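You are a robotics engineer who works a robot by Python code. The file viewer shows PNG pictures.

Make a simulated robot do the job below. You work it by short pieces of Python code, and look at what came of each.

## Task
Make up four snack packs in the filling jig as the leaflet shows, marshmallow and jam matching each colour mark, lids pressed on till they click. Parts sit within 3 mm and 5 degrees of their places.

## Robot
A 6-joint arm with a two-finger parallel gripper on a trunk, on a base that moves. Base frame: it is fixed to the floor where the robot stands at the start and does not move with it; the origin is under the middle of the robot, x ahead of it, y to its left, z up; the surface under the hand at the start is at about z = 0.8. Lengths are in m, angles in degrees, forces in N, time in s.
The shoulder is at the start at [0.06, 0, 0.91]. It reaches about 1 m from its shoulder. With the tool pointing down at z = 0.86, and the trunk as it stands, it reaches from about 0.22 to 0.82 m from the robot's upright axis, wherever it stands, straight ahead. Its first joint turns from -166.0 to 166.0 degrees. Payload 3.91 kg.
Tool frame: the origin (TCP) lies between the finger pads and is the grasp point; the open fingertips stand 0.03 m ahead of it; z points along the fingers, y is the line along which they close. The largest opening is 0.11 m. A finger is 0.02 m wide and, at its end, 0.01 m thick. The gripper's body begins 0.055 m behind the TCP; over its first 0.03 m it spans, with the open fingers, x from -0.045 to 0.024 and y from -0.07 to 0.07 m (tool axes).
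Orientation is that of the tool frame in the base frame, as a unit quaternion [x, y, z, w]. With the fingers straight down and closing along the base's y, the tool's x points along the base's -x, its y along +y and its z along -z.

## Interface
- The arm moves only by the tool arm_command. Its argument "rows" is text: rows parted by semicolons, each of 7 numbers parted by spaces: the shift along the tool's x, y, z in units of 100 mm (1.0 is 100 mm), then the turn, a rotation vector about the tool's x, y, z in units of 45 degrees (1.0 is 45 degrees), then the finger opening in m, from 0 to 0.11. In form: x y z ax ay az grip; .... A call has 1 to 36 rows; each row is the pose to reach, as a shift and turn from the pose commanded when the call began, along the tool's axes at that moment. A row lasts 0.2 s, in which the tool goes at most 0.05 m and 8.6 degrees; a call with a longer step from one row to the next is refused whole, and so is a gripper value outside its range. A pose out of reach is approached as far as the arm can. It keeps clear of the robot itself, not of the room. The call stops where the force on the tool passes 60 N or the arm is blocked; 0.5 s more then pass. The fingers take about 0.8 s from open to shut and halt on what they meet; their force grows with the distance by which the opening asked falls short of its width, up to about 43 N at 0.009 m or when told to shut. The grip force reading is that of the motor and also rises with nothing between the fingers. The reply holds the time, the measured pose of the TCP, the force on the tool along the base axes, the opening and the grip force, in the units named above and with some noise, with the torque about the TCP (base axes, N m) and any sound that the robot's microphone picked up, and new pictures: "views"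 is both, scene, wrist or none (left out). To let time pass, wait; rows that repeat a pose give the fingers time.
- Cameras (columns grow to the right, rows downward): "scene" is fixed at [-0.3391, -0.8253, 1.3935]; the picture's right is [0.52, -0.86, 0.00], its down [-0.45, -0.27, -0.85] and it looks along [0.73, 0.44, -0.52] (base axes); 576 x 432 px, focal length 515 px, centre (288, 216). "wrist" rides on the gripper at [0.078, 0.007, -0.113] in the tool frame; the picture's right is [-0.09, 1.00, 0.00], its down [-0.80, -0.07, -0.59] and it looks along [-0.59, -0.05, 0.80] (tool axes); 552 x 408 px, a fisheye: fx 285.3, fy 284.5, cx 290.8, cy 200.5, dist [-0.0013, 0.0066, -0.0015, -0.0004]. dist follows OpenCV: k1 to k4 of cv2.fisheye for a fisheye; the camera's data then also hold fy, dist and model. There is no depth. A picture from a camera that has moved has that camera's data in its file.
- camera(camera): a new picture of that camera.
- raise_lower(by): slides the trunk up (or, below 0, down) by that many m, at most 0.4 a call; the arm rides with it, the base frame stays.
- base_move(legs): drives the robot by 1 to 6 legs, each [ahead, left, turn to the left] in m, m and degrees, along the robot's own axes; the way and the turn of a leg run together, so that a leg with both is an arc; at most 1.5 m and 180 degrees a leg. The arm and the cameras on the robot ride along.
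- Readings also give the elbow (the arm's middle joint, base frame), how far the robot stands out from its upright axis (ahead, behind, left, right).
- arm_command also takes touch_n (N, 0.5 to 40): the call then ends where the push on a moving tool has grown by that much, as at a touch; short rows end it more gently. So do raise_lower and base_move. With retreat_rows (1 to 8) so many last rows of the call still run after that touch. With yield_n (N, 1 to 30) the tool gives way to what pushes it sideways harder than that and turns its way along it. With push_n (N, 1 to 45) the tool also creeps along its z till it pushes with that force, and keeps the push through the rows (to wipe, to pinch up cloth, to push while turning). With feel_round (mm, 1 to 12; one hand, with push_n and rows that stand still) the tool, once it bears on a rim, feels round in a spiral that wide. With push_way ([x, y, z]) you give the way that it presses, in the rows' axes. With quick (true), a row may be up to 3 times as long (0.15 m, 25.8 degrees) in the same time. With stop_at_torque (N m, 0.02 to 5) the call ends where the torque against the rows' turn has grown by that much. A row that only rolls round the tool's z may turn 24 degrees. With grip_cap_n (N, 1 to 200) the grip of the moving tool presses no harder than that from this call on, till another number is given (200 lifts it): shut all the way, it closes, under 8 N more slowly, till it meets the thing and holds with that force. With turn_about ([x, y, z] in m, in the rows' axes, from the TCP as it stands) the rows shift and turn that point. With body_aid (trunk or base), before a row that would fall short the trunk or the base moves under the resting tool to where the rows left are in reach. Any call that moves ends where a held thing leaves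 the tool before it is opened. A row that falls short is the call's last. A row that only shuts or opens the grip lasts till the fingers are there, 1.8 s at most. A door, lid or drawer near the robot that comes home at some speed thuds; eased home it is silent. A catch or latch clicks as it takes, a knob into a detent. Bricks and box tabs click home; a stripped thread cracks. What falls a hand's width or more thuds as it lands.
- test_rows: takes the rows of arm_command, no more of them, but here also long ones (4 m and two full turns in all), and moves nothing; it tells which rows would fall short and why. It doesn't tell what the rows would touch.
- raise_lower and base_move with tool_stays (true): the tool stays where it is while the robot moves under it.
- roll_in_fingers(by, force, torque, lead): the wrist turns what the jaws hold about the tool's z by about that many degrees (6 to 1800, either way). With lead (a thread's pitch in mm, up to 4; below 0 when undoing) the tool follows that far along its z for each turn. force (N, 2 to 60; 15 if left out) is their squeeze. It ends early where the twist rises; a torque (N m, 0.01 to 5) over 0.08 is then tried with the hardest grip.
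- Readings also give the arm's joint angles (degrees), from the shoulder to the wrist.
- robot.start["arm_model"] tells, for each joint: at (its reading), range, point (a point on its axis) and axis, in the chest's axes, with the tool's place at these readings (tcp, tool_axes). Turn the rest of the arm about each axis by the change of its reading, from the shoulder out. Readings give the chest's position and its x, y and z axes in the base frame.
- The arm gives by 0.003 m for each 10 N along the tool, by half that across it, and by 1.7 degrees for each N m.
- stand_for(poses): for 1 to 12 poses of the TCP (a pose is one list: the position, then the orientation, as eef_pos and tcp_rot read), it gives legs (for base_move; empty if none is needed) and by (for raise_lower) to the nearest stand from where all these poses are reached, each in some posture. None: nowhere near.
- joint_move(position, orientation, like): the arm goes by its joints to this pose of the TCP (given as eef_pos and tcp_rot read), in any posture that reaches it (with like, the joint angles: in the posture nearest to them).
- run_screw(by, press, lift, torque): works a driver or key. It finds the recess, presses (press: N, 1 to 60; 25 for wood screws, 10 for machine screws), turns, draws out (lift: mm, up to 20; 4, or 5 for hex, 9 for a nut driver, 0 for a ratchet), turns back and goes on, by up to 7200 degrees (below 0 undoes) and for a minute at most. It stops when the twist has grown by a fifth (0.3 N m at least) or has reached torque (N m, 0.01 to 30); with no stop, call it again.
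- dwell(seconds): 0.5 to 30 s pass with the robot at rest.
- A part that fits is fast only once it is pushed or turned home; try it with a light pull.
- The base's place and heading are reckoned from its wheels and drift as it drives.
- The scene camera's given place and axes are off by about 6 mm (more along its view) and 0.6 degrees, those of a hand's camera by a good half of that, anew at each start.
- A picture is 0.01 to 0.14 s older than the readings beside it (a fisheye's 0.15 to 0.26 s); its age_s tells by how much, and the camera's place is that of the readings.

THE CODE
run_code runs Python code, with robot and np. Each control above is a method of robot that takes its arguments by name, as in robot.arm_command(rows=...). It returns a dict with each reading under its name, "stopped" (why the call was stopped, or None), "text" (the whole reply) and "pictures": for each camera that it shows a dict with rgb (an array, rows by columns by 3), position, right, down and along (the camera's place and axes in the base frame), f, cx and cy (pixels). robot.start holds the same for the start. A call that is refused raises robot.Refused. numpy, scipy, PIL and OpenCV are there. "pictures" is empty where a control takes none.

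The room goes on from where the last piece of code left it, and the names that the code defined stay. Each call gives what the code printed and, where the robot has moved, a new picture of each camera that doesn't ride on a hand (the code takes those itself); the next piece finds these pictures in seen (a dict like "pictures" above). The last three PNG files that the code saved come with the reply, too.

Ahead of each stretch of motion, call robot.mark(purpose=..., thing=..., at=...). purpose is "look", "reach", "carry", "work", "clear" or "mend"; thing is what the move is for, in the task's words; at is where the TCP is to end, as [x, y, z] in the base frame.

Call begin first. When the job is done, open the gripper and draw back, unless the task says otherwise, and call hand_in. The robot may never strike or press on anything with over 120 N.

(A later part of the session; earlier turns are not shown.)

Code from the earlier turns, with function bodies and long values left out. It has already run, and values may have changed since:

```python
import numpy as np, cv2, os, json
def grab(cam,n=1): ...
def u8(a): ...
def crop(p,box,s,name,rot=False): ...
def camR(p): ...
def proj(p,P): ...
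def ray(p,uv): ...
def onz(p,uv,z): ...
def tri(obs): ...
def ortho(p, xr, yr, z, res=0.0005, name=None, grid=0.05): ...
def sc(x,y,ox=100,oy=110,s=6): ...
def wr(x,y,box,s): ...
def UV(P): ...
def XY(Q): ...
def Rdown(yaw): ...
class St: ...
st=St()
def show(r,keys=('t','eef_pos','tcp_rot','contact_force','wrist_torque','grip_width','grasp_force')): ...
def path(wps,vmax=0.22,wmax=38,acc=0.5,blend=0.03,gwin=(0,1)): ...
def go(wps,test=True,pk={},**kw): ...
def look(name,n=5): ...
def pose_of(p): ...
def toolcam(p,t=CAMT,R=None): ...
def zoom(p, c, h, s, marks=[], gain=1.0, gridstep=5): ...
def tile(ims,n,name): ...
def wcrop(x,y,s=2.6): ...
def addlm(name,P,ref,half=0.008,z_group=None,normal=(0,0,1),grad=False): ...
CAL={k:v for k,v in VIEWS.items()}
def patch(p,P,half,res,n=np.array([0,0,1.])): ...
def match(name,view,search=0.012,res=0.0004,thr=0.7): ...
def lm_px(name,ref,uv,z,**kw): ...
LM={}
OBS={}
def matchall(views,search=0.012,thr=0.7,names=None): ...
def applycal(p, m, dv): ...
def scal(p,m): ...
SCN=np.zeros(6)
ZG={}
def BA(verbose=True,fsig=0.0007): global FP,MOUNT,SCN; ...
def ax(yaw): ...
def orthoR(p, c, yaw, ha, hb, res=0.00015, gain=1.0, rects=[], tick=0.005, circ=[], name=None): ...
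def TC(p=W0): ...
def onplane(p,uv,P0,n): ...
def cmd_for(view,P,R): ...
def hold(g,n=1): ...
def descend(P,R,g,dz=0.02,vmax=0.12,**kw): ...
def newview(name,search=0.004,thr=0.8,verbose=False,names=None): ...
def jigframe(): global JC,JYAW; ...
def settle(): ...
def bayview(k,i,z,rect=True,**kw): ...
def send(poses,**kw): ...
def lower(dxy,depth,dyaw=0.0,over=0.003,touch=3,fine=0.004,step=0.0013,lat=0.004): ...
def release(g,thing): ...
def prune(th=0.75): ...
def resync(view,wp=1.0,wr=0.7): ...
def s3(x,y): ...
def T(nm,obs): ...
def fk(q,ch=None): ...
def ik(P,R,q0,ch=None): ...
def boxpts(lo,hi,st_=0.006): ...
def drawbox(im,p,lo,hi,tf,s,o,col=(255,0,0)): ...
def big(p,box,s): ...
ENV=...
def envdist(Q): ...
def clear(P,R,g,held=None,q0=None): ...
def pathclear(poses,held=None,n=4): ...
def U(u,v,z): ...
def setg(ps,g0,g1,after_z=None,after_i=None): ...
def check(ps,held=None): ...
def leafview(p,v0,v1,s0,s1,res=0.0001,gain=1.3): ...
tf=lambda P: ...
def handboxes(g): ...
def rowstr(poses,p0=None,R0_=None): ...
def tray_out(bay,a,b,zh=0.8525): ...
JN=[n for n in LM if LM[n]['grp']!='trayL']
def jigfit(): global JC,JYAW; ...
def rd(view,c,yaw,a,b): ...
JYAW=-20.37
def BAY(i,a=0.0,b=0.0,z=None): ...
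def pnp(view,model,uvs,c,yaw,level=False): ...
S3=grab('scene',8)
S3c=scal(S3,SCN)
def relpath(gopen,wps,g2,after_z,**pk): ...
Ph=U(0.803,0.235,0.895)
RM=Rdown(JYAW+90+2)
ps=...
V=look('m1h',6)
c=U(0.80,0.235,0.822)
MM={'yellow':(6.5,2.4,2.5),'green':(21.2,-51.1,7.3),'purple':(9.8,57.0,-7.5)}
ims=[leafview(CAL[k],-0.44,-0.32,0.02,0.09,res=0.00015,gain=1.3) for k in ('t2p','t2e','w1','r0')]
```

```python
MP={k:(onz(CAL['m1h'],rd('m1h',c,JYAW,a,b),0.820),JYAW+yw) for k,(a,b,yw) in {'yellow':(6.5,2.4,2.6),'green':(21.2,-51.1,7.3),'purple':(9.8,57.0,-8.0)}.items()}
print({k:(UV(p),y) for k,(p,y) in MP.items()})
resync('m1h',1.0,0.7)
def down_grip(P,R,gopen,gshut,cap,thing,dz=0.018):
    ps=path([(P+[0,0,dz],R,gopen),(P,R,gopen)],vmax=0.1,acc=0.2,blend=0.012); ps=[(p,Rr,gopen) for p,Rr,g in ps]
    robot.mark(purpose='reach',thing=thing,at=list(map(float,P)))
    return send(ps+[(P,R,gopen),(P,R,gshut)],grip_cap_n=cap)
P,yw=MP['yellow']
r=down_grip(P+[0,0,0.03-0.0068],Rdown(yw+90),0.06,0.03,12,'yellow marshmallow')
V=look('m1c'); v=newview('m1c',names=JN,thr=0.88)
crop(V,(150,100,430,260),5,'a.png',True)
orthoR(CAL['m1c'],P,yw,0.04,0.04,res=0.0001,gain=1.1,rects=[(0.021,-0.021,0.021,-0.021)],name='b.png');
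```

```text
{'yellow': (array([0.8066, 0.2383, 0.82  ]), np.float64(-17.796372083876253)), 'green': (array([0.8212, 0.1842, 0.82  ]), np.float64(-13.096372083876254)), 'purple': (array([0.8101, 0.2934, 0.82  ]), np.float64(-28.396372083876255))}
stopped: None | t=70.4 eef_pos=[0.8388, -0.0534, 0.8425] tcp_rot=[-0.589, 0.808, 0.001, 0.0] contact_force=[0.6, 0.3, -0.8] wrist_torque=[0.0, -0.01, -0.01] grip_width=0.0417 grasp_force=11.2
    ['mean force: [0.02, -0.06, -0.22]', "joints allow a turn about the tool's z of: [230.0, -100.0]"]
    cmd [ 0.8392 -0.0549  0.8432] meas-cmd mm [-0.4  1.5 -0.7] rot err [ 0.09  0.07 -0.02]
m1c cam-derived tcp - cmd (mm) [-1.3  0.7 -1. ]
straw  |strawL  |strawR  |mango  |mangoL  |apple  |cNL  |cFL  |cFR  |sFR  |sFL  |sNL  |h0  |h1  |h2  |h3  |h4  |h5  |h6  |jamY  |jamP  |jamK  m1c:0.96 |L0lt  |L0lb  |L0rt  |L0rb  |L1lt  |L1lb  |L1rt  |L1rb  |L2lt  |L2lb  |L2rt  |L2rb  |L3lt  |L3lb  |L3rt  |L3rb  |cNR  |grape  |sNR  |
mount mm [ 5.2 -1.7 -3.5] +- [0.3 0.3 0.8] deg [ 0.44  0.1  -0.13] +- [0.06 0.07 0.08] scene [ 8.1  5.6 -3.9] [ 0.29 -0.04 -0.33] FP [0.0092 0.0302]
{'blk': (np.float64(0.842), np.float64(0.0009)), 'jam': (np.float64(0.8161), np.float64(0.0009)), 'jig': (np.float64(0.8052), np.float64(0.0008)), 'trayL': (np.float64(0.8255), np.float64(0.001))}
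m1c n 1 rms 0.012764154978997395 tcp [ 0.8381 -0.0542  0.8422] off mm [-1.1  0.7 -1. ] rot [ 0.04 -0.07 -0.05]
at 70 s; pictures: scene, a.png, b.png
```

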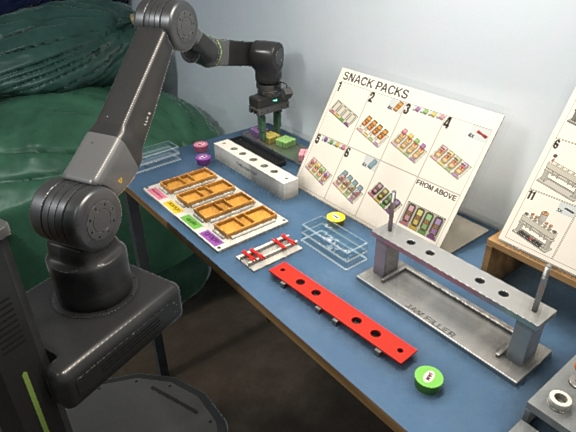

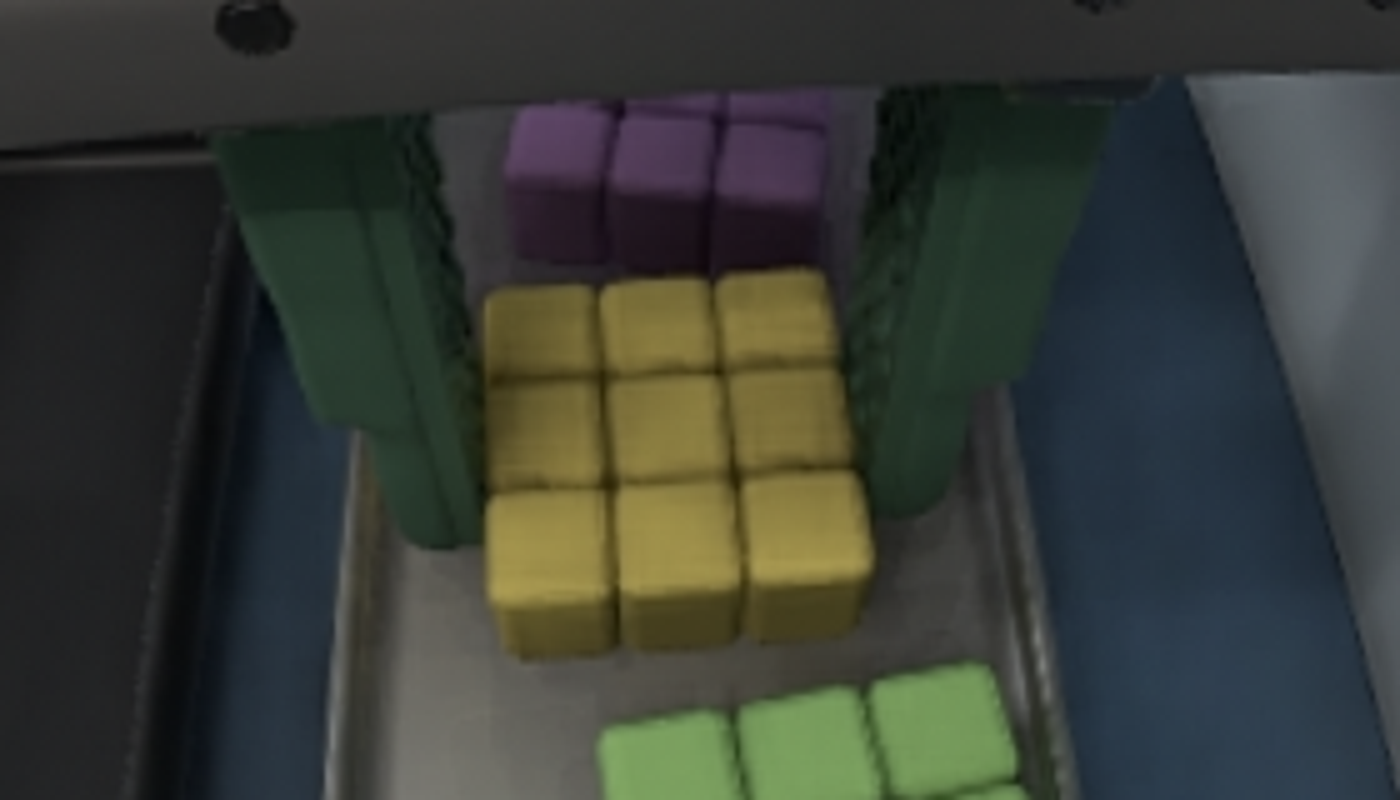

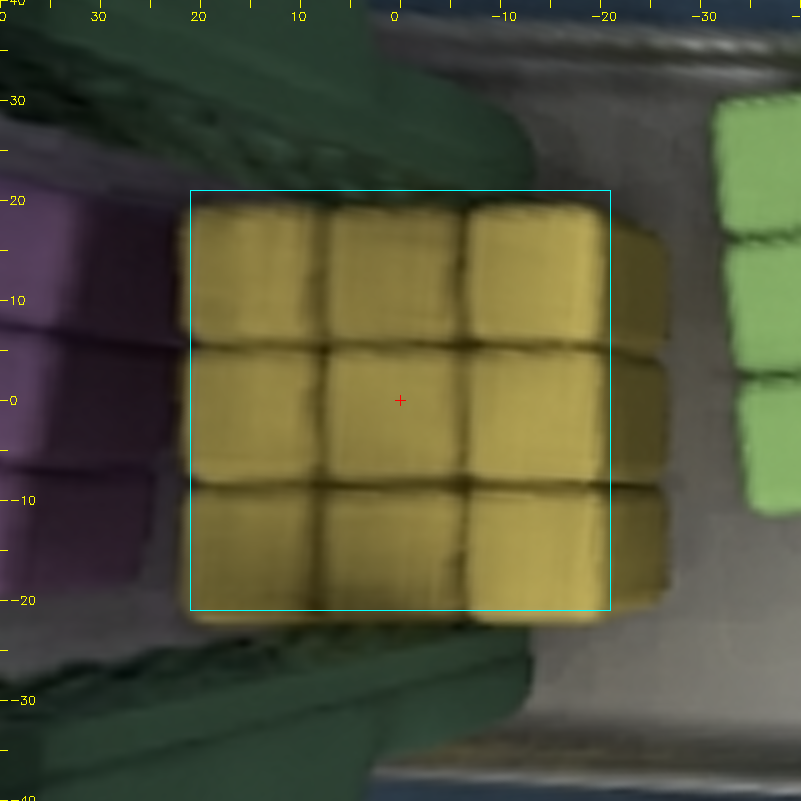

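```python
HM=((-0.021,-0.021,0.022),(0.021,0.021,0.041))
def carry(Pg,Rg,g,zup,held,thing,dz=0.012,via=[],pk={},minclear=8):
    wps=[(np.r_[st.p[:2],zup],st.R,g)]+via+[(np.r_[Pg[:2],max(zup-0.005,Pg[2]+0.025)],Rg,g),(Pg,Rg,g)]
    k=dict(vmax=0.2,wmax=41,acc=0.3,blend=0.025); k.update(pk)
    ps=path(wps,**k); print(len(ps),'rows'); assert check(ps,held)>=minclear
    robot.mark(purpose='carry',thing=thing,at=(Pg-[0,0,dz]).tolist())
    r=send(ps); settle(); return r
Pg=BAY(1,0.036,-0.0005,z=0.8635)-[0.0003,-0.001,-0.0005]
carry(Pg,Rdown(JYAW+90),0.03,0.91,HM,'yellow marshmallow to the mango tray')
V=look('m1p'); v=newview('m1p',names=JN,thr=0.88,search=0.004); jigfit()
crop(V,(0,0,552,408),2.6,'a.png',True)
def cellview(k,i,a,z,rects=[],circ=[],ha=0.045,hb=0.04,**kw): return orthoR(CAL[k],BAY(i,a,0,z),JYAW,ha,hb,res=0.0001,rects=rects,circ=circ,**kw)
tile([cellview('m1p',1,0.036,ZG['jig']+0.0135,[(0.028,-0.1,0.026,-0.026)],gain=1.2),cellview('m1p',1,0.036,v['tcp'][2]-0.03+0.0078,[(0.021,-0.021,0.021,-0.021)],gain=1.2)],2,'b.png')
```

```text
15 rows
clearance mm: [(17, ('body', 'wall'), 0), (23, ('held', 'block'), 7), (30, ('f+', 'black'), 0), (33, ('held', 'black'), 0), (34, ('f+', 'block'), 7), (34, ('f-', 'block'), 7)]
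stopped: None | t=73.9 eef_pos=[0.5116, -0.1197, 0.8638] tcp_rot=[-0.572, 0.82, -0.001, 0.0] contact_force=[0.2, -0.5, 1.3] wrist_torque=[0.04, 0.01, -0.01] grip_width=0.0417 grasp_force=10.5
    ["joints allow a turn about the tool's z of: [240.0, -100.0]"]
    cmd [ 0.5116 -0.1193  0.864 ] meas-cmd mm [-0.  -0.4 -0.2] rot err [-0.09 -0.07  0.19]
stopped: None | t=74.4 eef_pos=[0.5119, -0.118, 0.8635] tcp_rot=[-0.572, 0.82, -0.001, 0.0] contact_force=[-0.1, -0.4, 0.1] wrist_torque=[-0.04, 0.01, 0.01] grip_width=0.0417 grasp_force=10.5
    ['mean force: [-0.11, 0.39, 0.09]']
m1p cam-derived tcp - cmd (mm) [-0.8  0.2 -0.3]
straw  |strawL  |strawR  m1p:0.97 |mango  |mangoL  m1p:0.97 |apple  |cNL  |cFL  |cFR  |sFR  |sFL  |sNL  |h0  |h1  |h2  |h3  |h4  m1p:0.99 |h5  m1p:0.98 |h6  m1p:0.99 |jamY  |jamP  |jamK  |L0lt  |L0lb  |L0rt  m1p:0.99 |L0rb  m1p:0.98 |L1lt  |L1lb  m1p:0.97 |L1rt  m1p:0.99 |L1rb  m1p:0.97 |L2lt  m1p:0.98 |L2lb  m1p:0.97 |L2rt  |L2rb  |L3lt  |L3lb  |L3rt  |L3rb  |cNR  |grape  |sNR  |
mount mm [ 5.3 -1.6 -3.6] +- [0.3 0.3 0.8] deg [ 0.45  0.1  -0.13] +- [0.05 0.07 0.08] scene [ 8.1  5.7 -3.9] [ 0.29 -0.04 -0.32] FP [0.0092 0.0302]
{'blk': (np.float64(0.8421), np.float64(0.0008)), 'jam': (np.float64(0.8162), np.float64(0.0009)), 'jig': (np.float64(0.8053), np.float64(0.0008)), 'trayL': (np.float64(0.8256), np.float64(0.001))}
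m1p n 12 rms 0.11306071086683839 tcp [ 0.5113 -0.1201  0.8628] off mm [-0.3 -0.9 -1.2] rot [-0.18 -0.2   0.11]
jig [ 0.464  -0.1456  0.8053] -20.35 res mm 0.16
at 74 s; pictures: scene, a.png, b.png
```

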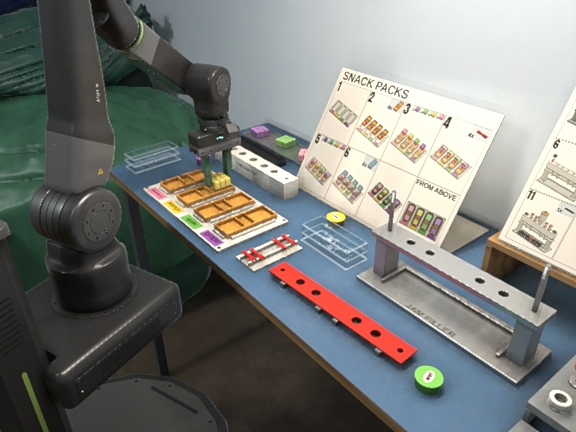

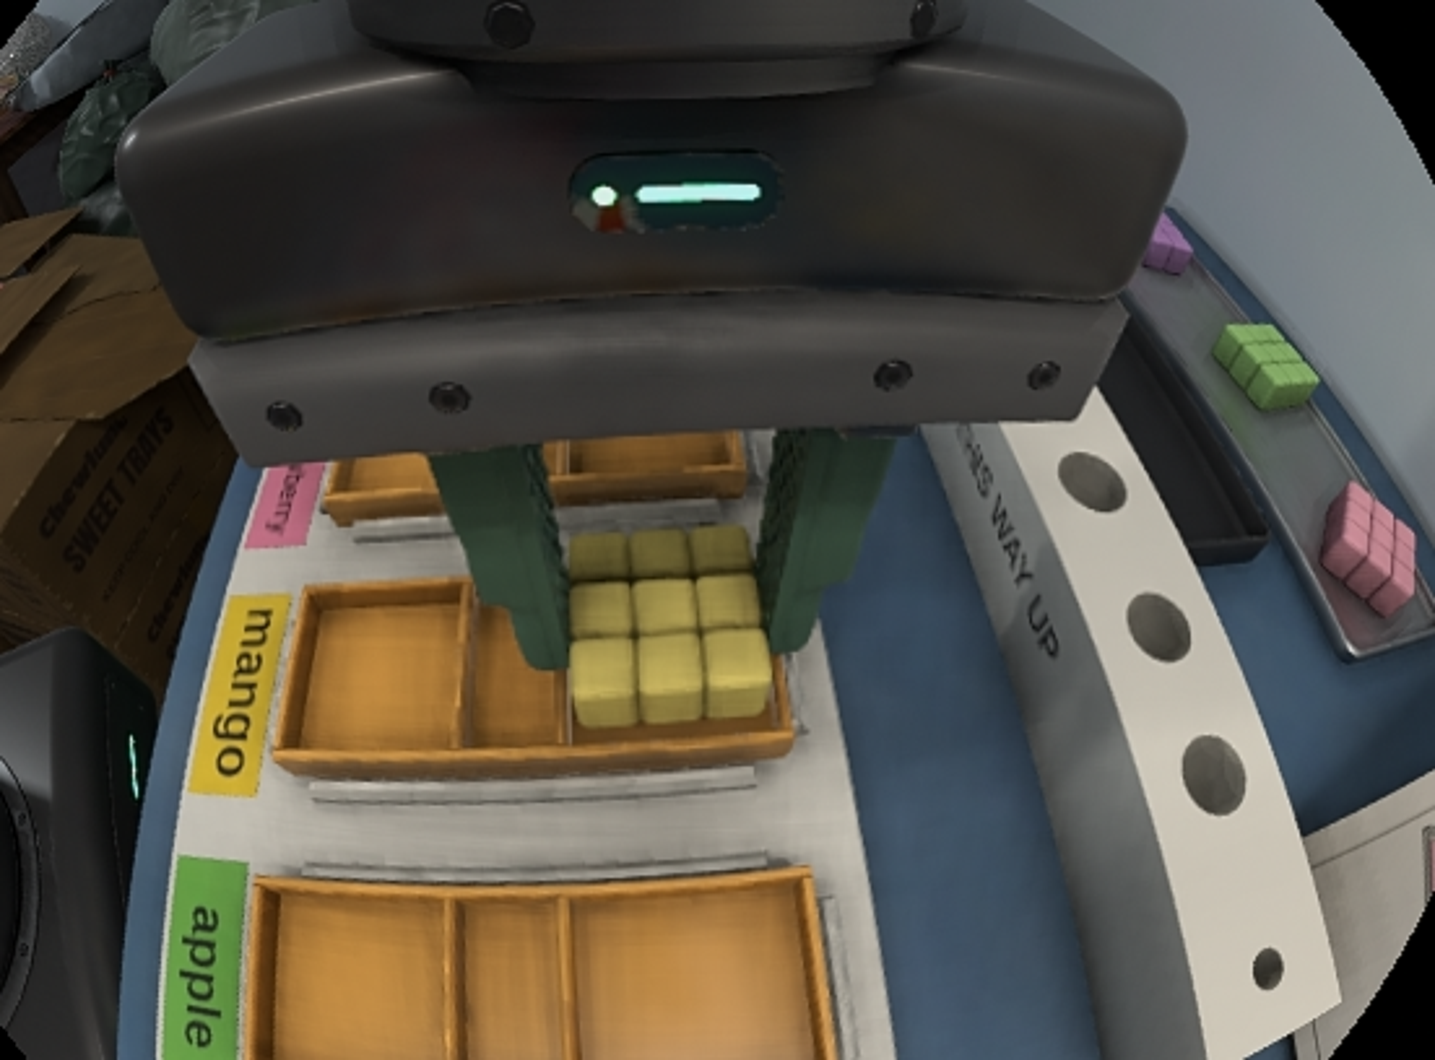

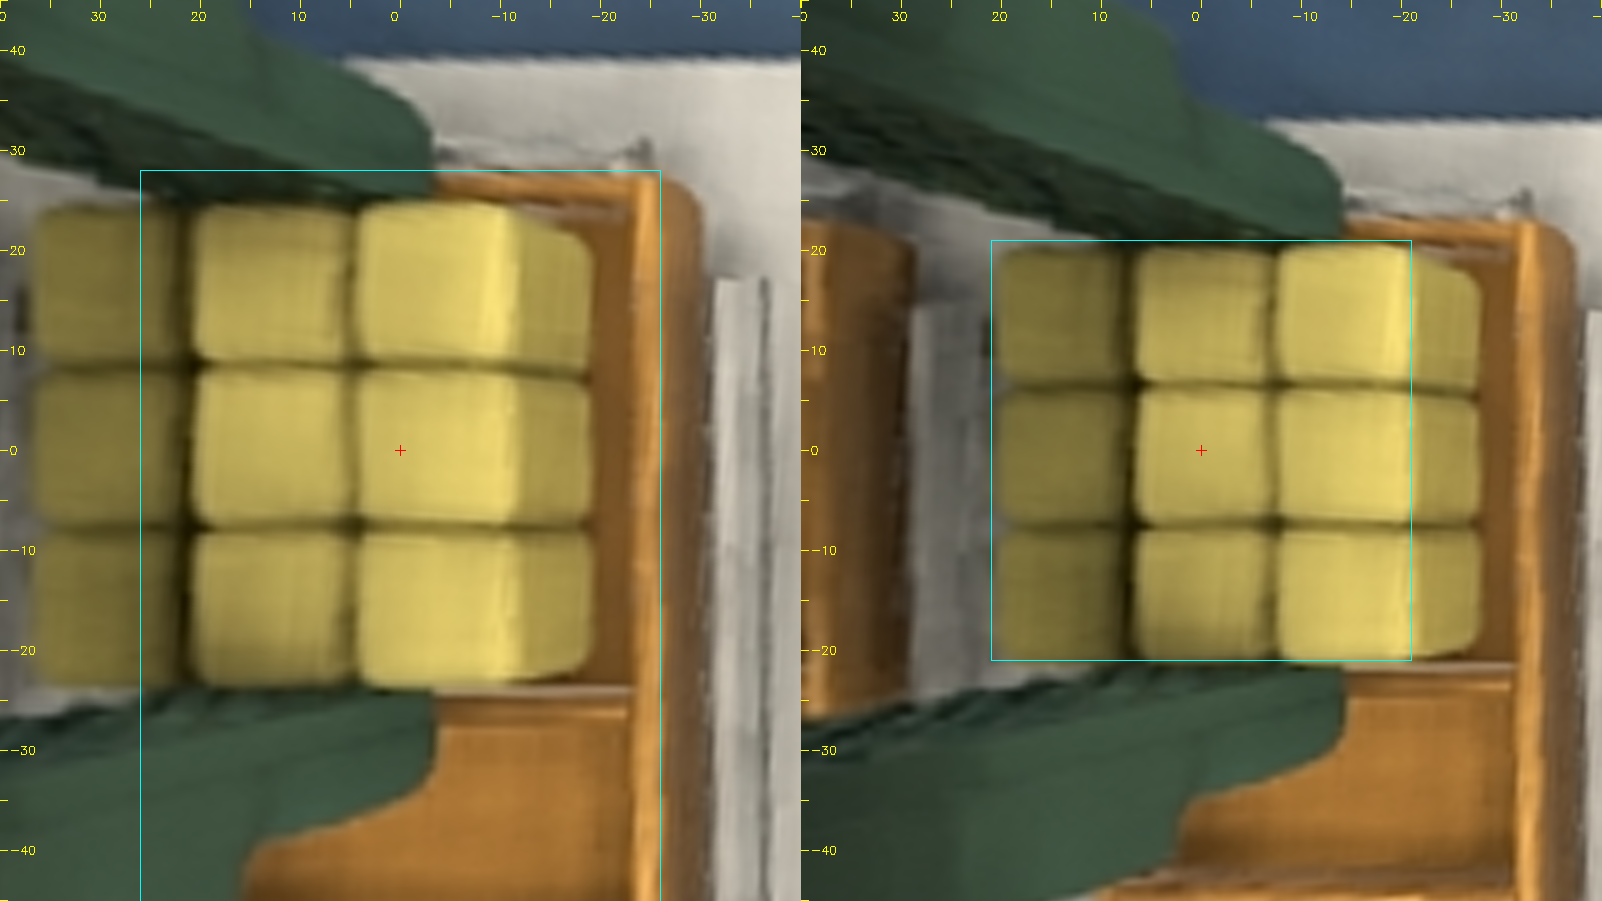

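```python
ea,eb=ax(JYAW); z0=st.r['eef_pos'][2]
r=lower(0.0007*ea+0.0005*eb,0.0138,touch=3.5,fine=0.004,lat=0.003,over=0.003); print('sank',z0-r['eef_pos'][2])
V=look('m1e'); v=newview('m1e',names=JN,thr=0.88); print('tips above jig',v['tcp'][2]-0.03-ZG['jig'])
tile([cellview('m1e',1,0.036,ZG['jig']+0.0135,[(0.028,-0.1,0.026,-0.026)],gain=1.2),cellview('m1e',1,0.036,v['tcp'][2]-0.03+0.0078,[(0.021,-0.021,0.021,-0.021)],gain=1.2)],2,'b.png')
tile([orthoR(CAL[k],U(0.805,0.075,0.820),JYAW,0.05,0.05,res=0.0002,gain=1.2) for k in ('w1','m1p','m1e')],3,'c.png')
```

```text
stopped: stopped in row 7: the force on the tool changed by as much as was asked; the commanded pose now lies on the row's line, as far along as the tool got | t=76.4 eef_pos=[0.5133, -0.1174, 0.8521] tcp_rot=[-0.572, 0.82, -0.001, 0.0] contact_force=[0.3, -0.3, 1.3] wrist_torque=[0.02, 0.04, 0.02] grip_width=0.0417 grasp_force=11.1
    ["joints allow a turn about the tool's z of: [240.0, -100.0]", "stopped in row 7: the force on the tool changed by as much as was asked; the commanded pose now lies on the row's line, as far along as the tool got"]
    cmd [ 0.5125 -0.119   0.8523] meas-cmd mm [ 0.8  1.6 -0.2] rot err [-0.09 -0.07  0.19]
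sank 0.011400000000000077
m1e cam-derived tcp - cmd (mm) [-1.   0.1 -1.2]
straw  |strawL  |strawR  m1e:0.97 |mango  |mangoL  m1e:0.97 |apple  |cNL  |cFL  |cFR  |sFR  |sFL  |sNL  |h0  |h1  |h2  |h3  |h4  m1e:0.99 |h5  m1e:0.98 |h6  m1e:0.99 |jamY  |jamP  |jamK  |L0lt  |L0lb  |L0rt  m1e:0.97 |L0rb  m1e:0.98 |L1lt  |L1lb  m1e:0.97 |L1rt  m1e:0.99 |L1rb  m1e:0.97 |L2lt  m1e:0.98 |L2lb  m1e:0.96 |L2rt  |L2rb  |L3lt  |L3lb  |L3rt  |L3rb  |cNR  |grape  |sNR  |
mount mm [ 5.3 -1.7 -3.6] +- [0.3 0.3 0.8] deg [ 0.45  0.1  -0.14] +- [0.05 0.06 0.08] scene [ 8.2  5.8 -3.9] [ 0.29 -0.04 -0.32] FP [0.0093 0.0302]
{'blk': (np.float64(0.8421), np.float64(0.0008)), 'jam': (np.float64(0.8162), np.float64(0.0009)), 'jig': (np.float64(0.8054), np.float64(0.0008)), 'trayL': (np.float64(0.8256), np.float64(0.001))}
m1e n 12 rms 0.0948187352496356 tcp [ 0.5121 -0.1196  0.8515] off mm [-0.4 -0.6 -0.8] rot [-0.14 -0.12  0.12]
tips above jig 0.01616545158314009
at 76 s; pictures: scene, b.png, c.png
```

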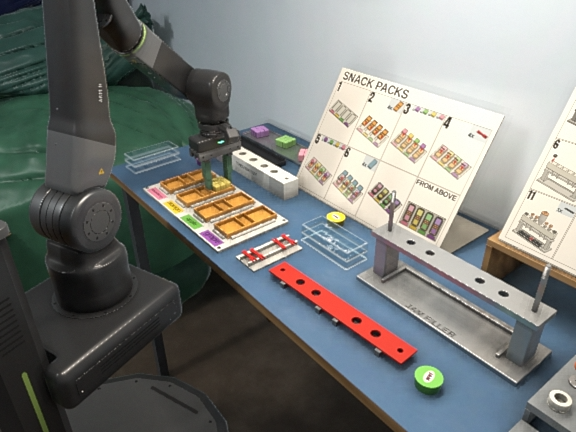

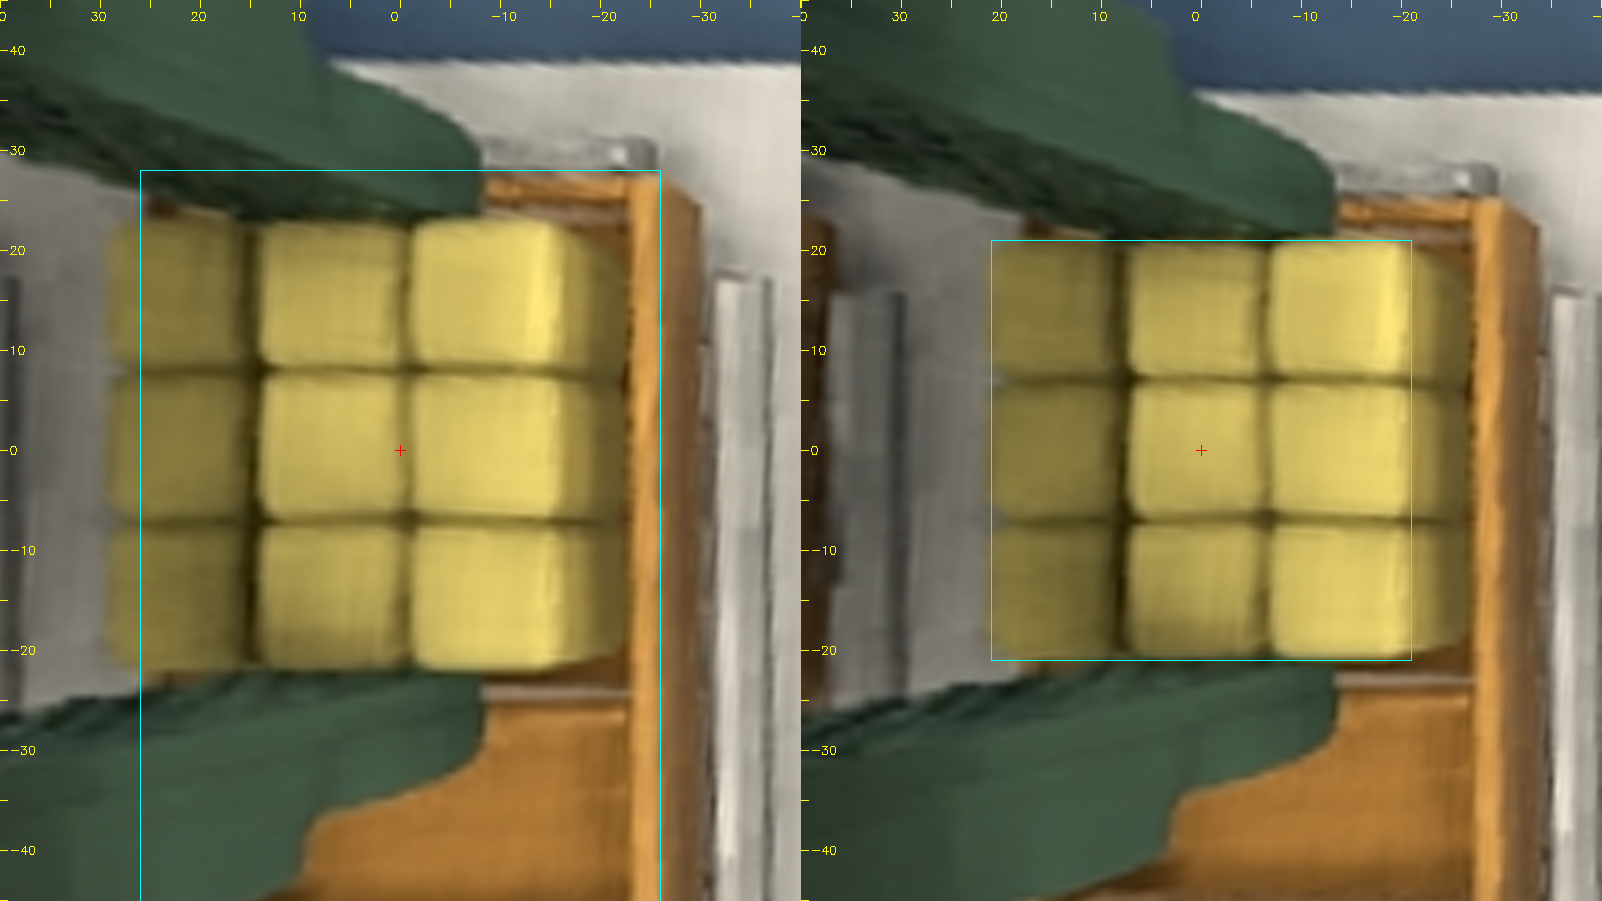

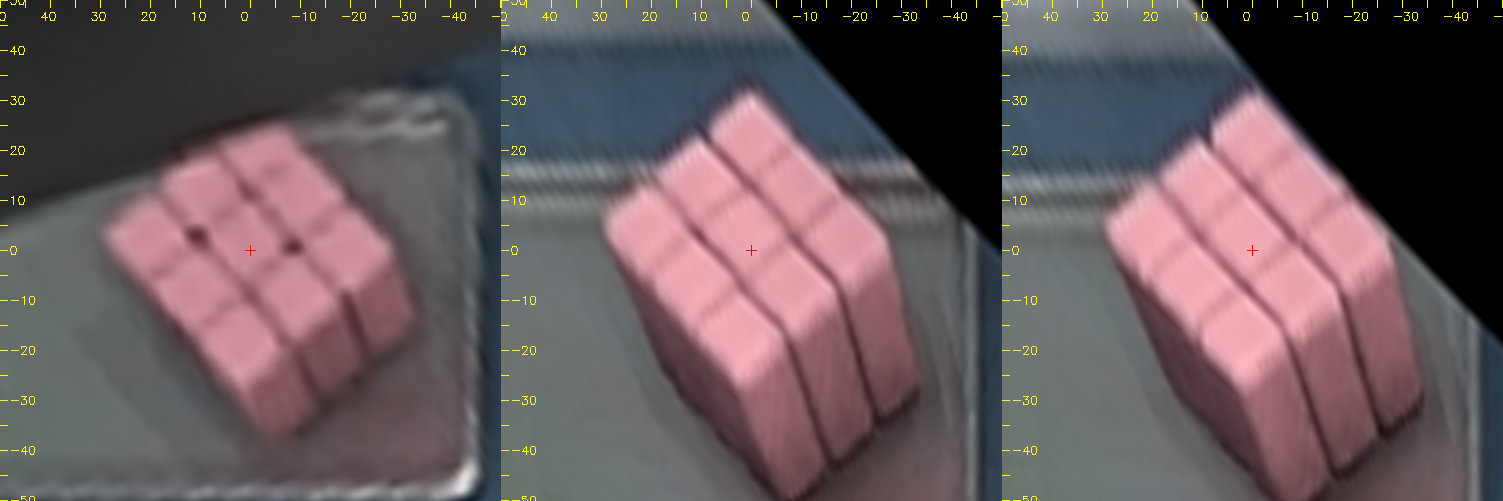

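```python
resync('m1e',1.0,0.7)
ea,eb=ax(JYAW)
MP['pink']=(U(0.805,0.075,0.820)+0.002*ea+0.0007*eb,JYAW+43)
def fetch(P,R,gopen,gshut,cap,thing,grel,zup,via=[],zapp=0.03,minclear=8,pk={},shut=True):
    wps=[(np.r_[st.p[:2],zup],st.R,gopen)]+via+[(np.r_[P[:2],max(zup-0.005,P[2]+zapp)],R,gopen),(P,R,gopen)]
    k=dict(vmax=0.2,wmax=41,acc=0.25,blend=0.025); k.update(pk)
    ps=hold(grel)+setg(path(wps,**k),grel,gopen,after_z=st.p[2]+0.022); print(len(ps),'rows'); assert check(ps)>=minclear
    robot.mark(purpose='reach',thing=thing,at=list(map(float,P)))
    if shut: return send(ps+[(P,R,gopen),(P,R,gshut)],grip_cap_n=cap)
    return send(ps)
P,yw=MP['pink']
r=fetch(P+[0,0,0.03-0.006]-[-0.0005,0.001,0],Rdown(yw),0.058,0.03,12,'pink marshmallow',0.058,0.895)
V=look('m2c'); v=newview('m2c',names=JN,thr=0.88)
crop(V,(0,0,552,408),2.0,'a.png',True)
def handview(k,depth,rects=[],circ=[],ha=0.04,hb=0.04,res=0.0001,**kw):
    v=CAL[k]; yaw=np.degrees(np.arctan2(-v['Rt'][1,0],-v['Rt'][0,0]))
    return orthoR(v,v['tcp']+v['Rt']@np.array([0,0,0.03-depth]),yaw,ha,hb,res=res,rects=rects,circ=circ,**kw)
handview('m2c',0.006,[(0.021,-0.021,0.021,-0.021)],gain=1.1,name='b.png');
```

```text
15 rows
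clearance mm: [(19, ('f+', 'block'), 7), (20, ('f-', 'block'), 6), (21, ('body', 'wall'), 12), (22, ('f+', 'black'), 14), (24, ('cam', 'leaf'), 14), (32, ('body', 'leaf'), 9)]
stopped: None | t=82.0 eef_pos=[0.7842, -0.2081, 0.8437] tcp_rot=[-0.196, 0.981, 0.0, 0.0] contact_force=[0.8, 1.2, -0.2] wrist_torque=[0.03, 0.0, 0.01] grip_width=0.0424 grasp_force=9.2
    ['mean force: [0.06, 0.02, 0.04]', "joints allow a turn about the tool's z of: [200.0, -140.0]"]
    cmd [ 0.784  -0.2086  0.844 ] meas-cmd mm [ 0.2  0.5 -0.3] rot err [ 0.    0.   -0.05]
m2c cam-derived tcp - cmd (mm) [-0.7 -0.1 -1.3]
straw  |strawL  |strawR  |mango  |mangoL  |apple  |cNL  |cFL  |cFR  |sFR  |sFL  |sNL  |h0  |h1  |h2  |h3  |h4  |h5  |h6  |jamY  |jamP  |jamK  |L0lt  |L0lb  |L0rt  |L0rb  |L1lt  |L1lb  |L1rt  |L1rb  |L2lt  |L2lb  |L2rt  |L2rb  |L3lt  |L3lb  |L3rt  |L3rb  |cNR  |grape  |sNR  |
mount mm [ 5.3 -1.7 -3.6] +- [0.3 0.3 0.8] deg [ 0.45  0.1  -0.14] +- [0.05 0.06 0.08] scene [ 8.2  5.8 -3.9] [ 0.29 -0.04 -0.32] FP [0.0093 0.0302]
{'blk': (np.float64(0.8421), np.float64(0.0008)), 'jam': (np.float64(0.8162), np.float64(0.0009)), 'jig': (np.float64(0.8054), np.float64(0.0008)), 'trayL': (np.float64(0.8256), np.float64(0.001))}
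m2c n 0 rms None tcp [ 0.7835 -0.2088  0.8428] off mm [-0.5 -0.2 -1.2] rot [-0.01 -0.08 -0.08]
at 82 s; pictures: scene, a.png, b.png
```

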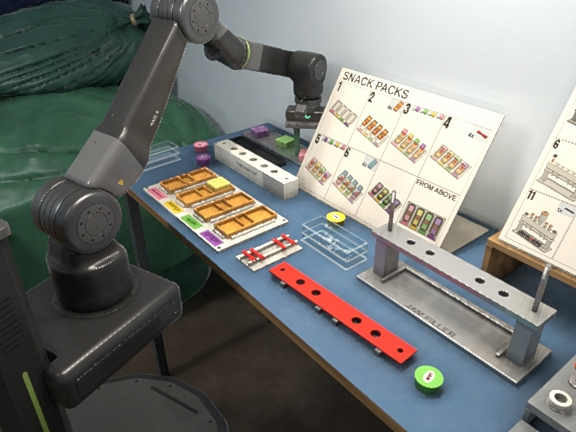

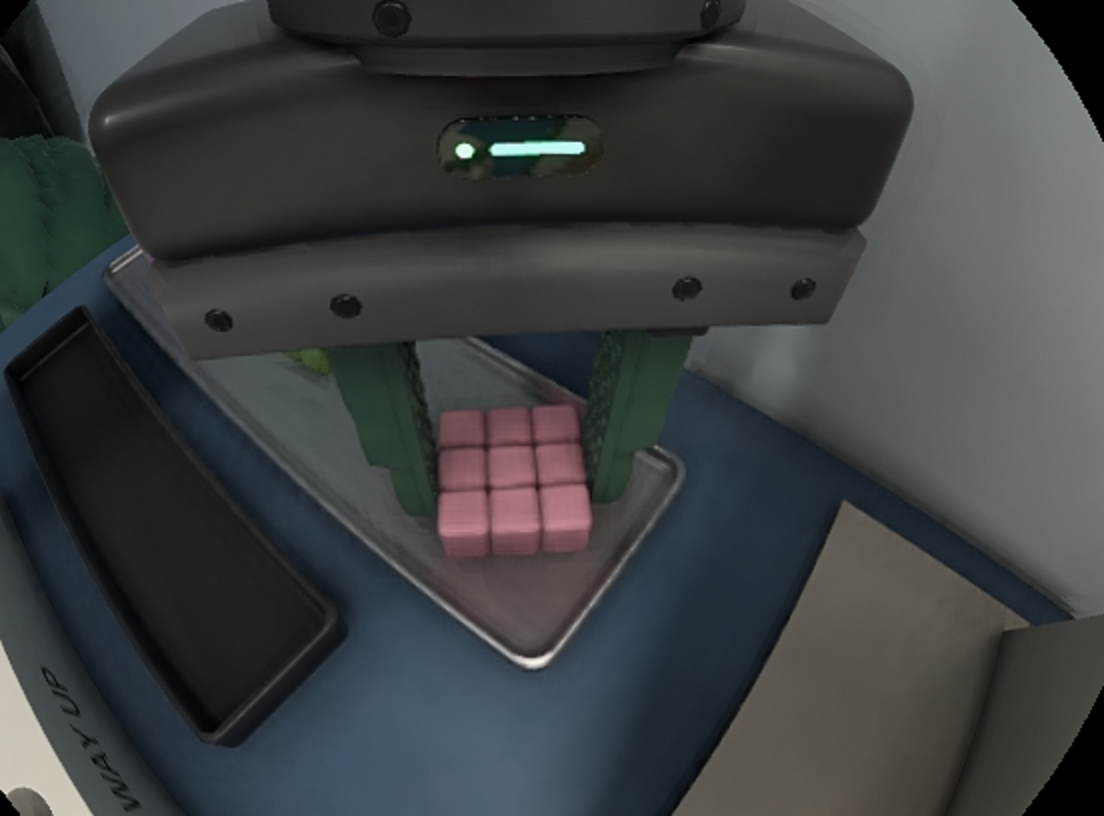

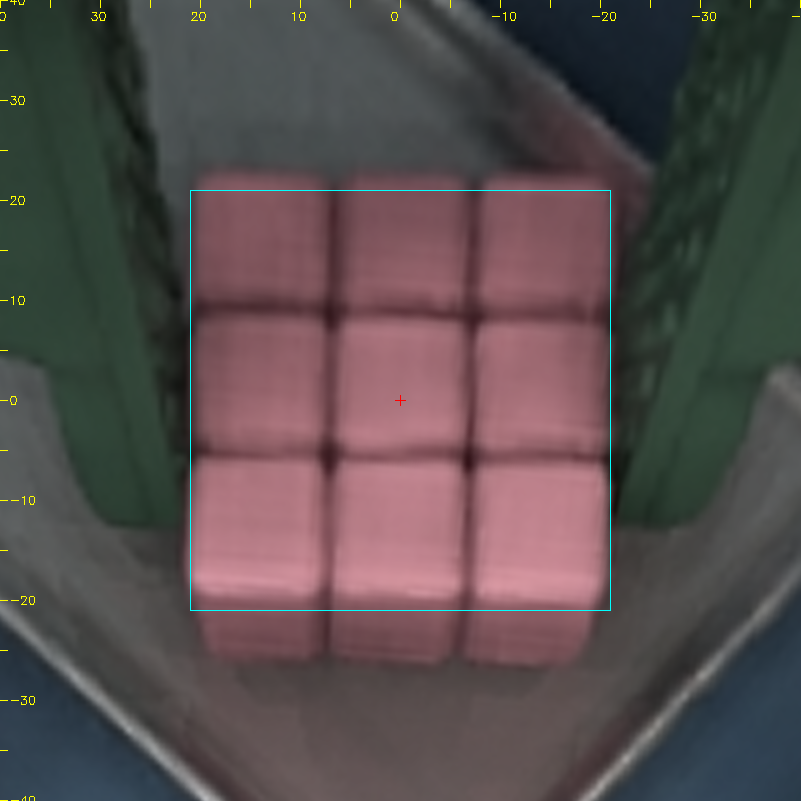

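```python
Pg=BAY(0,0.0363-0.001,0,z=0.8645)
carry(Pg,Rdown(JYAW),0.03,0.91,HM,'pink marshmallow to the strawberry tray')
V=look('m2p'); v=newview('m2p',names=JN,thr=0.88,search=0.004); jigfit()
crop(V,(0,0,552,408),2.0,'a.png',True)
tile([bayview('m2p',0,ZG['jig']+0.0138,gain=1.2),orthoR(v,BAY(0,0.036,0,v['tcp'][2]-0.03+0.007),JYAW,0.08,0.045,rects=[(0.021,-0.021,0.021,-0.021)],gain=1.2),orthoR(v,BAY(1,0.036,0,ZG['jig']+0.022),JYAW,0.08,0.045,rects=[(0.021,-0.021,0.021,-0.021)],gain=1.2)],3,'b.png')
```

```text
14 rows
clearance mm: [(21, ('body', 'wall'), 0), (22, ('held', 'block'), 8), (26, ('cam', 'leaf'), 0), (26, ('held', 'black'), 0), (32, ('f+', 'black'), 0), (33, ('body', 'leaf'), 3)]
stopped: None | t=85.3 eef_pos=[0.5399, -0.0427, 0.8653] tcp_rot=[0.176, 0.984, 0.001, -0.001] contact_force=[-0.1, 0.2, -1.5] wrist_torque=[-0.01, -0.04, -0.02] grip_width=0.0419 grasp_force=9.0
    ["joints allow a turn about the tool's z of: [130.0, -200.0]"]
    cmd [ 0.5398 -0.0427  0.8645] meas-cmd mm [0.1 0.  0.8] rot err [0.13 0.09 0.07]
stopped: None | t=85.8 eef_pos=[0.5399, -0.0427, 0.8654] tcp_rot=[0.176, 0.984, 0.001, 0.0] contact_force=[0.2, -0.7, -0.1] wrist_torque=[0.0, 0.02, 0.01] grip_width=0.0419 grasp_force=9.4
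    ['mean force: [0.29, 0.19, -0.43]']
m2p cam-derived tcp - cmd (mm) [-0.8 -0.4  1.7]
straw  |strawL  |strawR  |mango  |mangoL  |apple  m2p:0.92 |cNL  |cFL  |cFR  |sFR  |sFL  |sNL  |h0  |h1  |h2  |h3  |h4  |h5  |h6  |jamY  m2p:0.92 |jamP  m2p:0.96 |jamK  m2p:0.92 |L0lt  |L0lb  |L0rt  |L0rb  |L1lt  |L1lb  |L1rt  m2p:0.99 |L1rb  |L2lt  m2p:0.99 |L2lb  |L2rt  m2p:0.99 |L2rb  m2p:0.99 |L3lt  m2p:0.99 |L3lb  |L3rt  |L3rb  |cNR  |grape  |sNR  |
mount mm [ 5.4 -1.7 -3.6] +- [0.3 0.3 0.8] deg [ 0.45  0.09 -0.13] +- [0.05 0.06 0.08] scene [ 8.1  5.9 -3.9] [ 0.29 -0.04 -0.33] FP [0.0093 0.0302]
{'blk': (np.float64(0.8422), np.float64(0.0008)), 'jam': (np.float64(0.8164), np.float64(0.0008)), 'jig': (np.float64(0.8054), np.float64(0.0008)), 'trayL': (np.float64(0.8257), np.float64(0.001))}
m2p n 9 rms 0.05994868487347251 tcp [ 0.5386 -0.0421  0.8651] off mm [-1.2  0.7  0.6] rot [0.17 0.05 0.05]
jig [ 0.4639 -0.1456  0.8054] -20.36 res mm 0.17
at 86 s; pictures: scene, a.png, b.png
```

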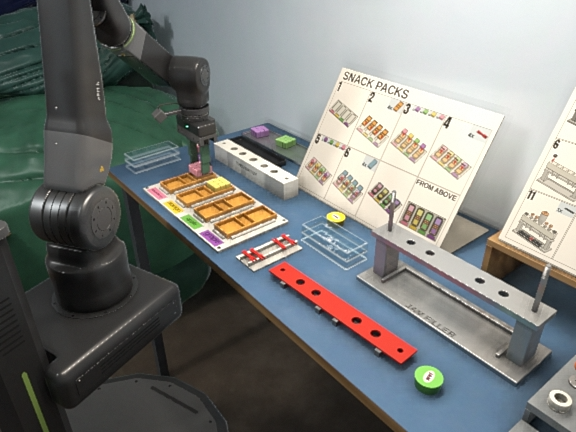

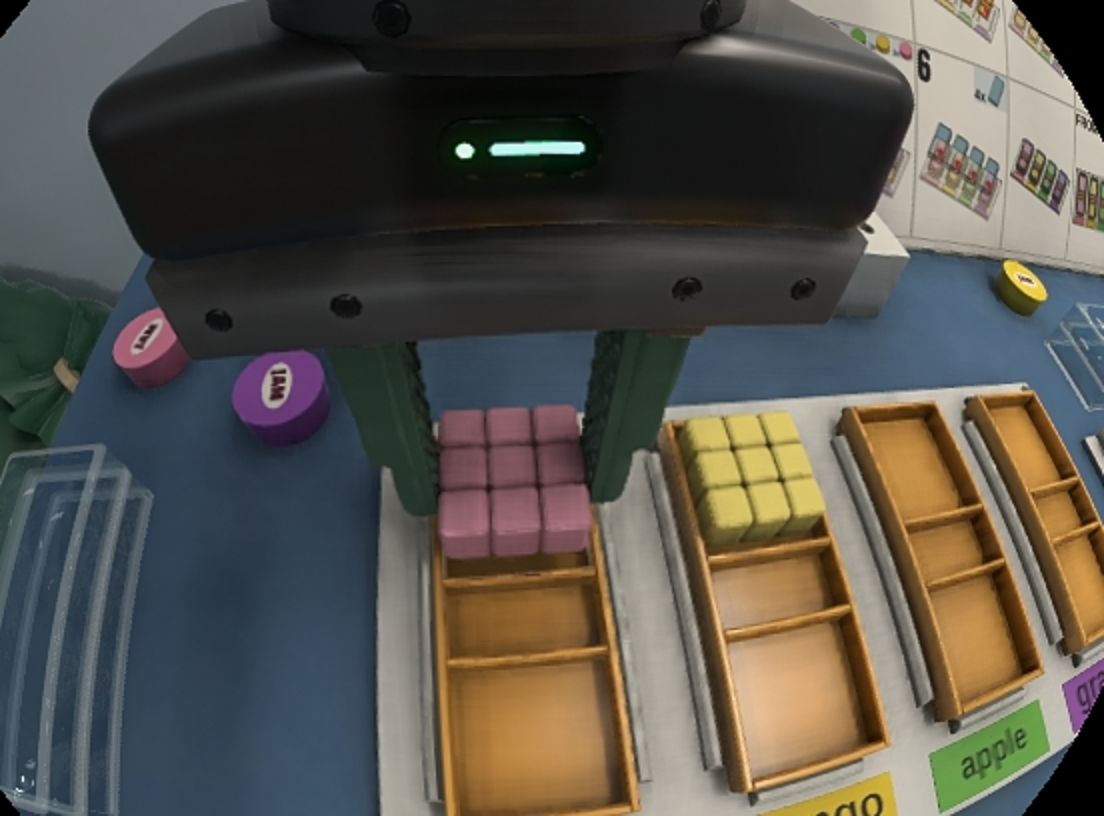

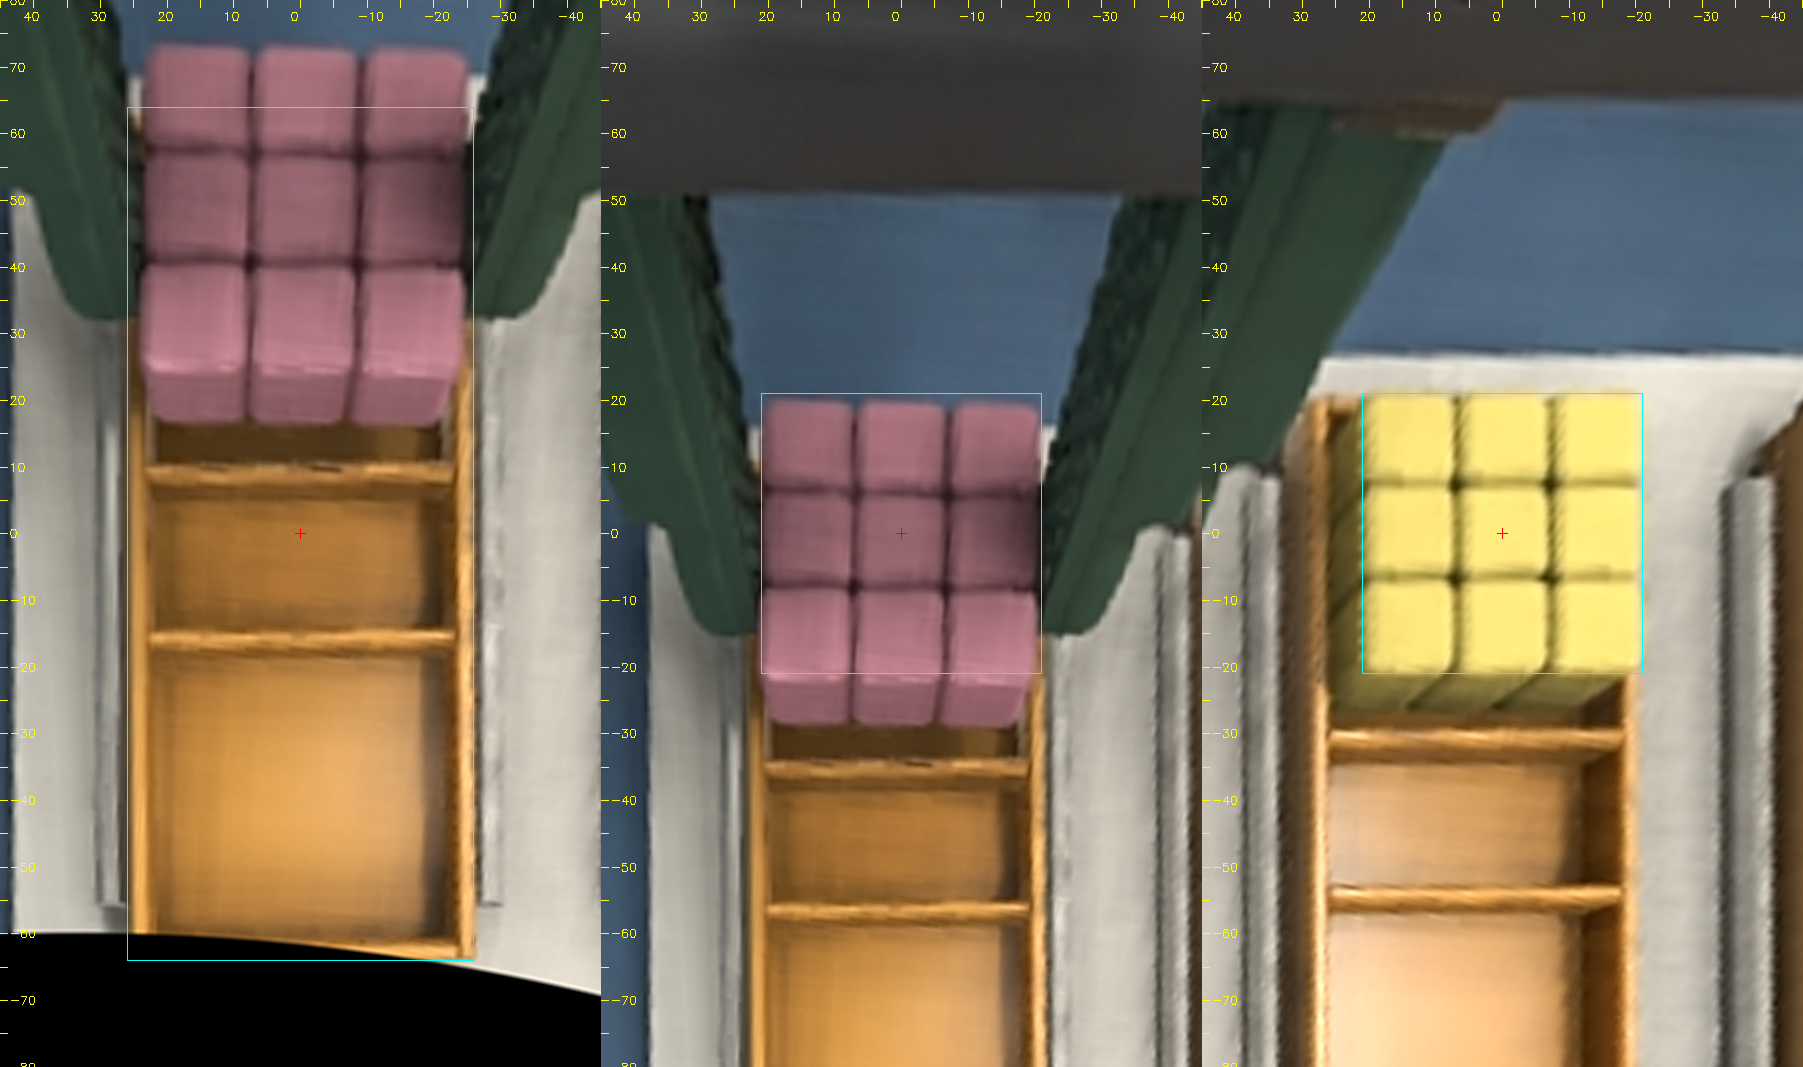

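```python
ea,eb=ax(JYAW); z0=st.r['eef_pos'][2]
r=lower(0.0012*ea-0.0002*eb,0.0145,touch=3.5,fine=0.004,lat=0.003,over=0.003); print('sank',z0-r['eef_pos'][2])
V=look('m2e'); v=newview('m2e',names=JN,thr=0.88); print('tips above jig',v['tcp'][2]-0.03-ZG['jig'])
tile([bayview('m2e',0,ZG['jig']+0.013,gain=1.2),orthoR(v,BAY(0,0.036,0,v['tcp'][2]-0.03+0.007),JYAW,0.08,0.045,rects=[(0.021,-0.021,0.021,-0.021)],gain=1.2)],2,'b.png')
```

```text
stopped: stopped in row 7: the force on the tool changed by as much as was asked; the commanded pose now lies on the row's line, as far along as the tool got | t=87.6 eef_pos=[0.5412, -0.043, 0.8521] tcp_rot=[0.176, 0.984, 0.0, 0.0] contact_force=[0.6, -0.2, 1.2] wrist_torque=[-0.02, -0.02, -0.03] grip_width=0.0419 grasp_force=9.2
    ["joints allow a turn about the tool's z of: [130.0, -200.0]", "stopped in row 7: the force on the tool changed by as much as was asked; the commanded pose now lies on the row's line, as far along as the tool got"]
    cmd [ 0.5409 -0.0433  0.8513] meas-cmd mm [0.3 0.3 0.8] rot err [0.   0.   0.07]
sank 0.013299999999999979
m2e cam-derived tcp - cmd (mm) [0.  0.4 0.9]
straw  |strawL  |strawR  |mango  |mangoL  |apple  m2e:0.91 |cNL  |cFL  |cFR  |sFR  |sFL  |sNL  |h0  |h1  |h2  |h3  |h4  |h5  |h6  |jamY  m2e:0.89 |jamP  |jamK  m2e:0.96 |L0lt  |L0lb  |L0rt  |L0rb  |L1lt  |L1lb  |L1rt  m2e:0.99 |L1rb  |L2lt  m2e:0.99 |L2lb  |L2rt  m2e:0.99 |L2rb  |L3lt  m2e:0.99 |L3lb  |L3rt  |L3rb  |cNR  |grape  |sNR  |
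mount mm [ 5.4 -1.6 -3.6] +- [0.3 0.3 0.8] deg [ 0.46  0.09 -0.13] +- [0.05 0.06 0.08] scene [ 8.   5.9 -3.9] [ 0.28 -0.05 -0.33] FP [0.0093 0.0302]
{'blk': (np.float64(0.8422), np.float64(0.0008)), 'jam': (np.float64(0.8164), np.float64(0.0008)), 'jig': (np.float64(0.8054), np.float64(0.0008)), 'trayL': (np.float64(0.8257), np.float64(0.001))}
m2e n 7 rms 0.04794373708479113 tcp [ 0.5404 -0.0428  0.852 ] off mm [-0.4  0.5  0.7] rot [0.12 0.1  0.07]
tips above jig 0.016541168175639
at 88 s; pictures: scene, b.png
```

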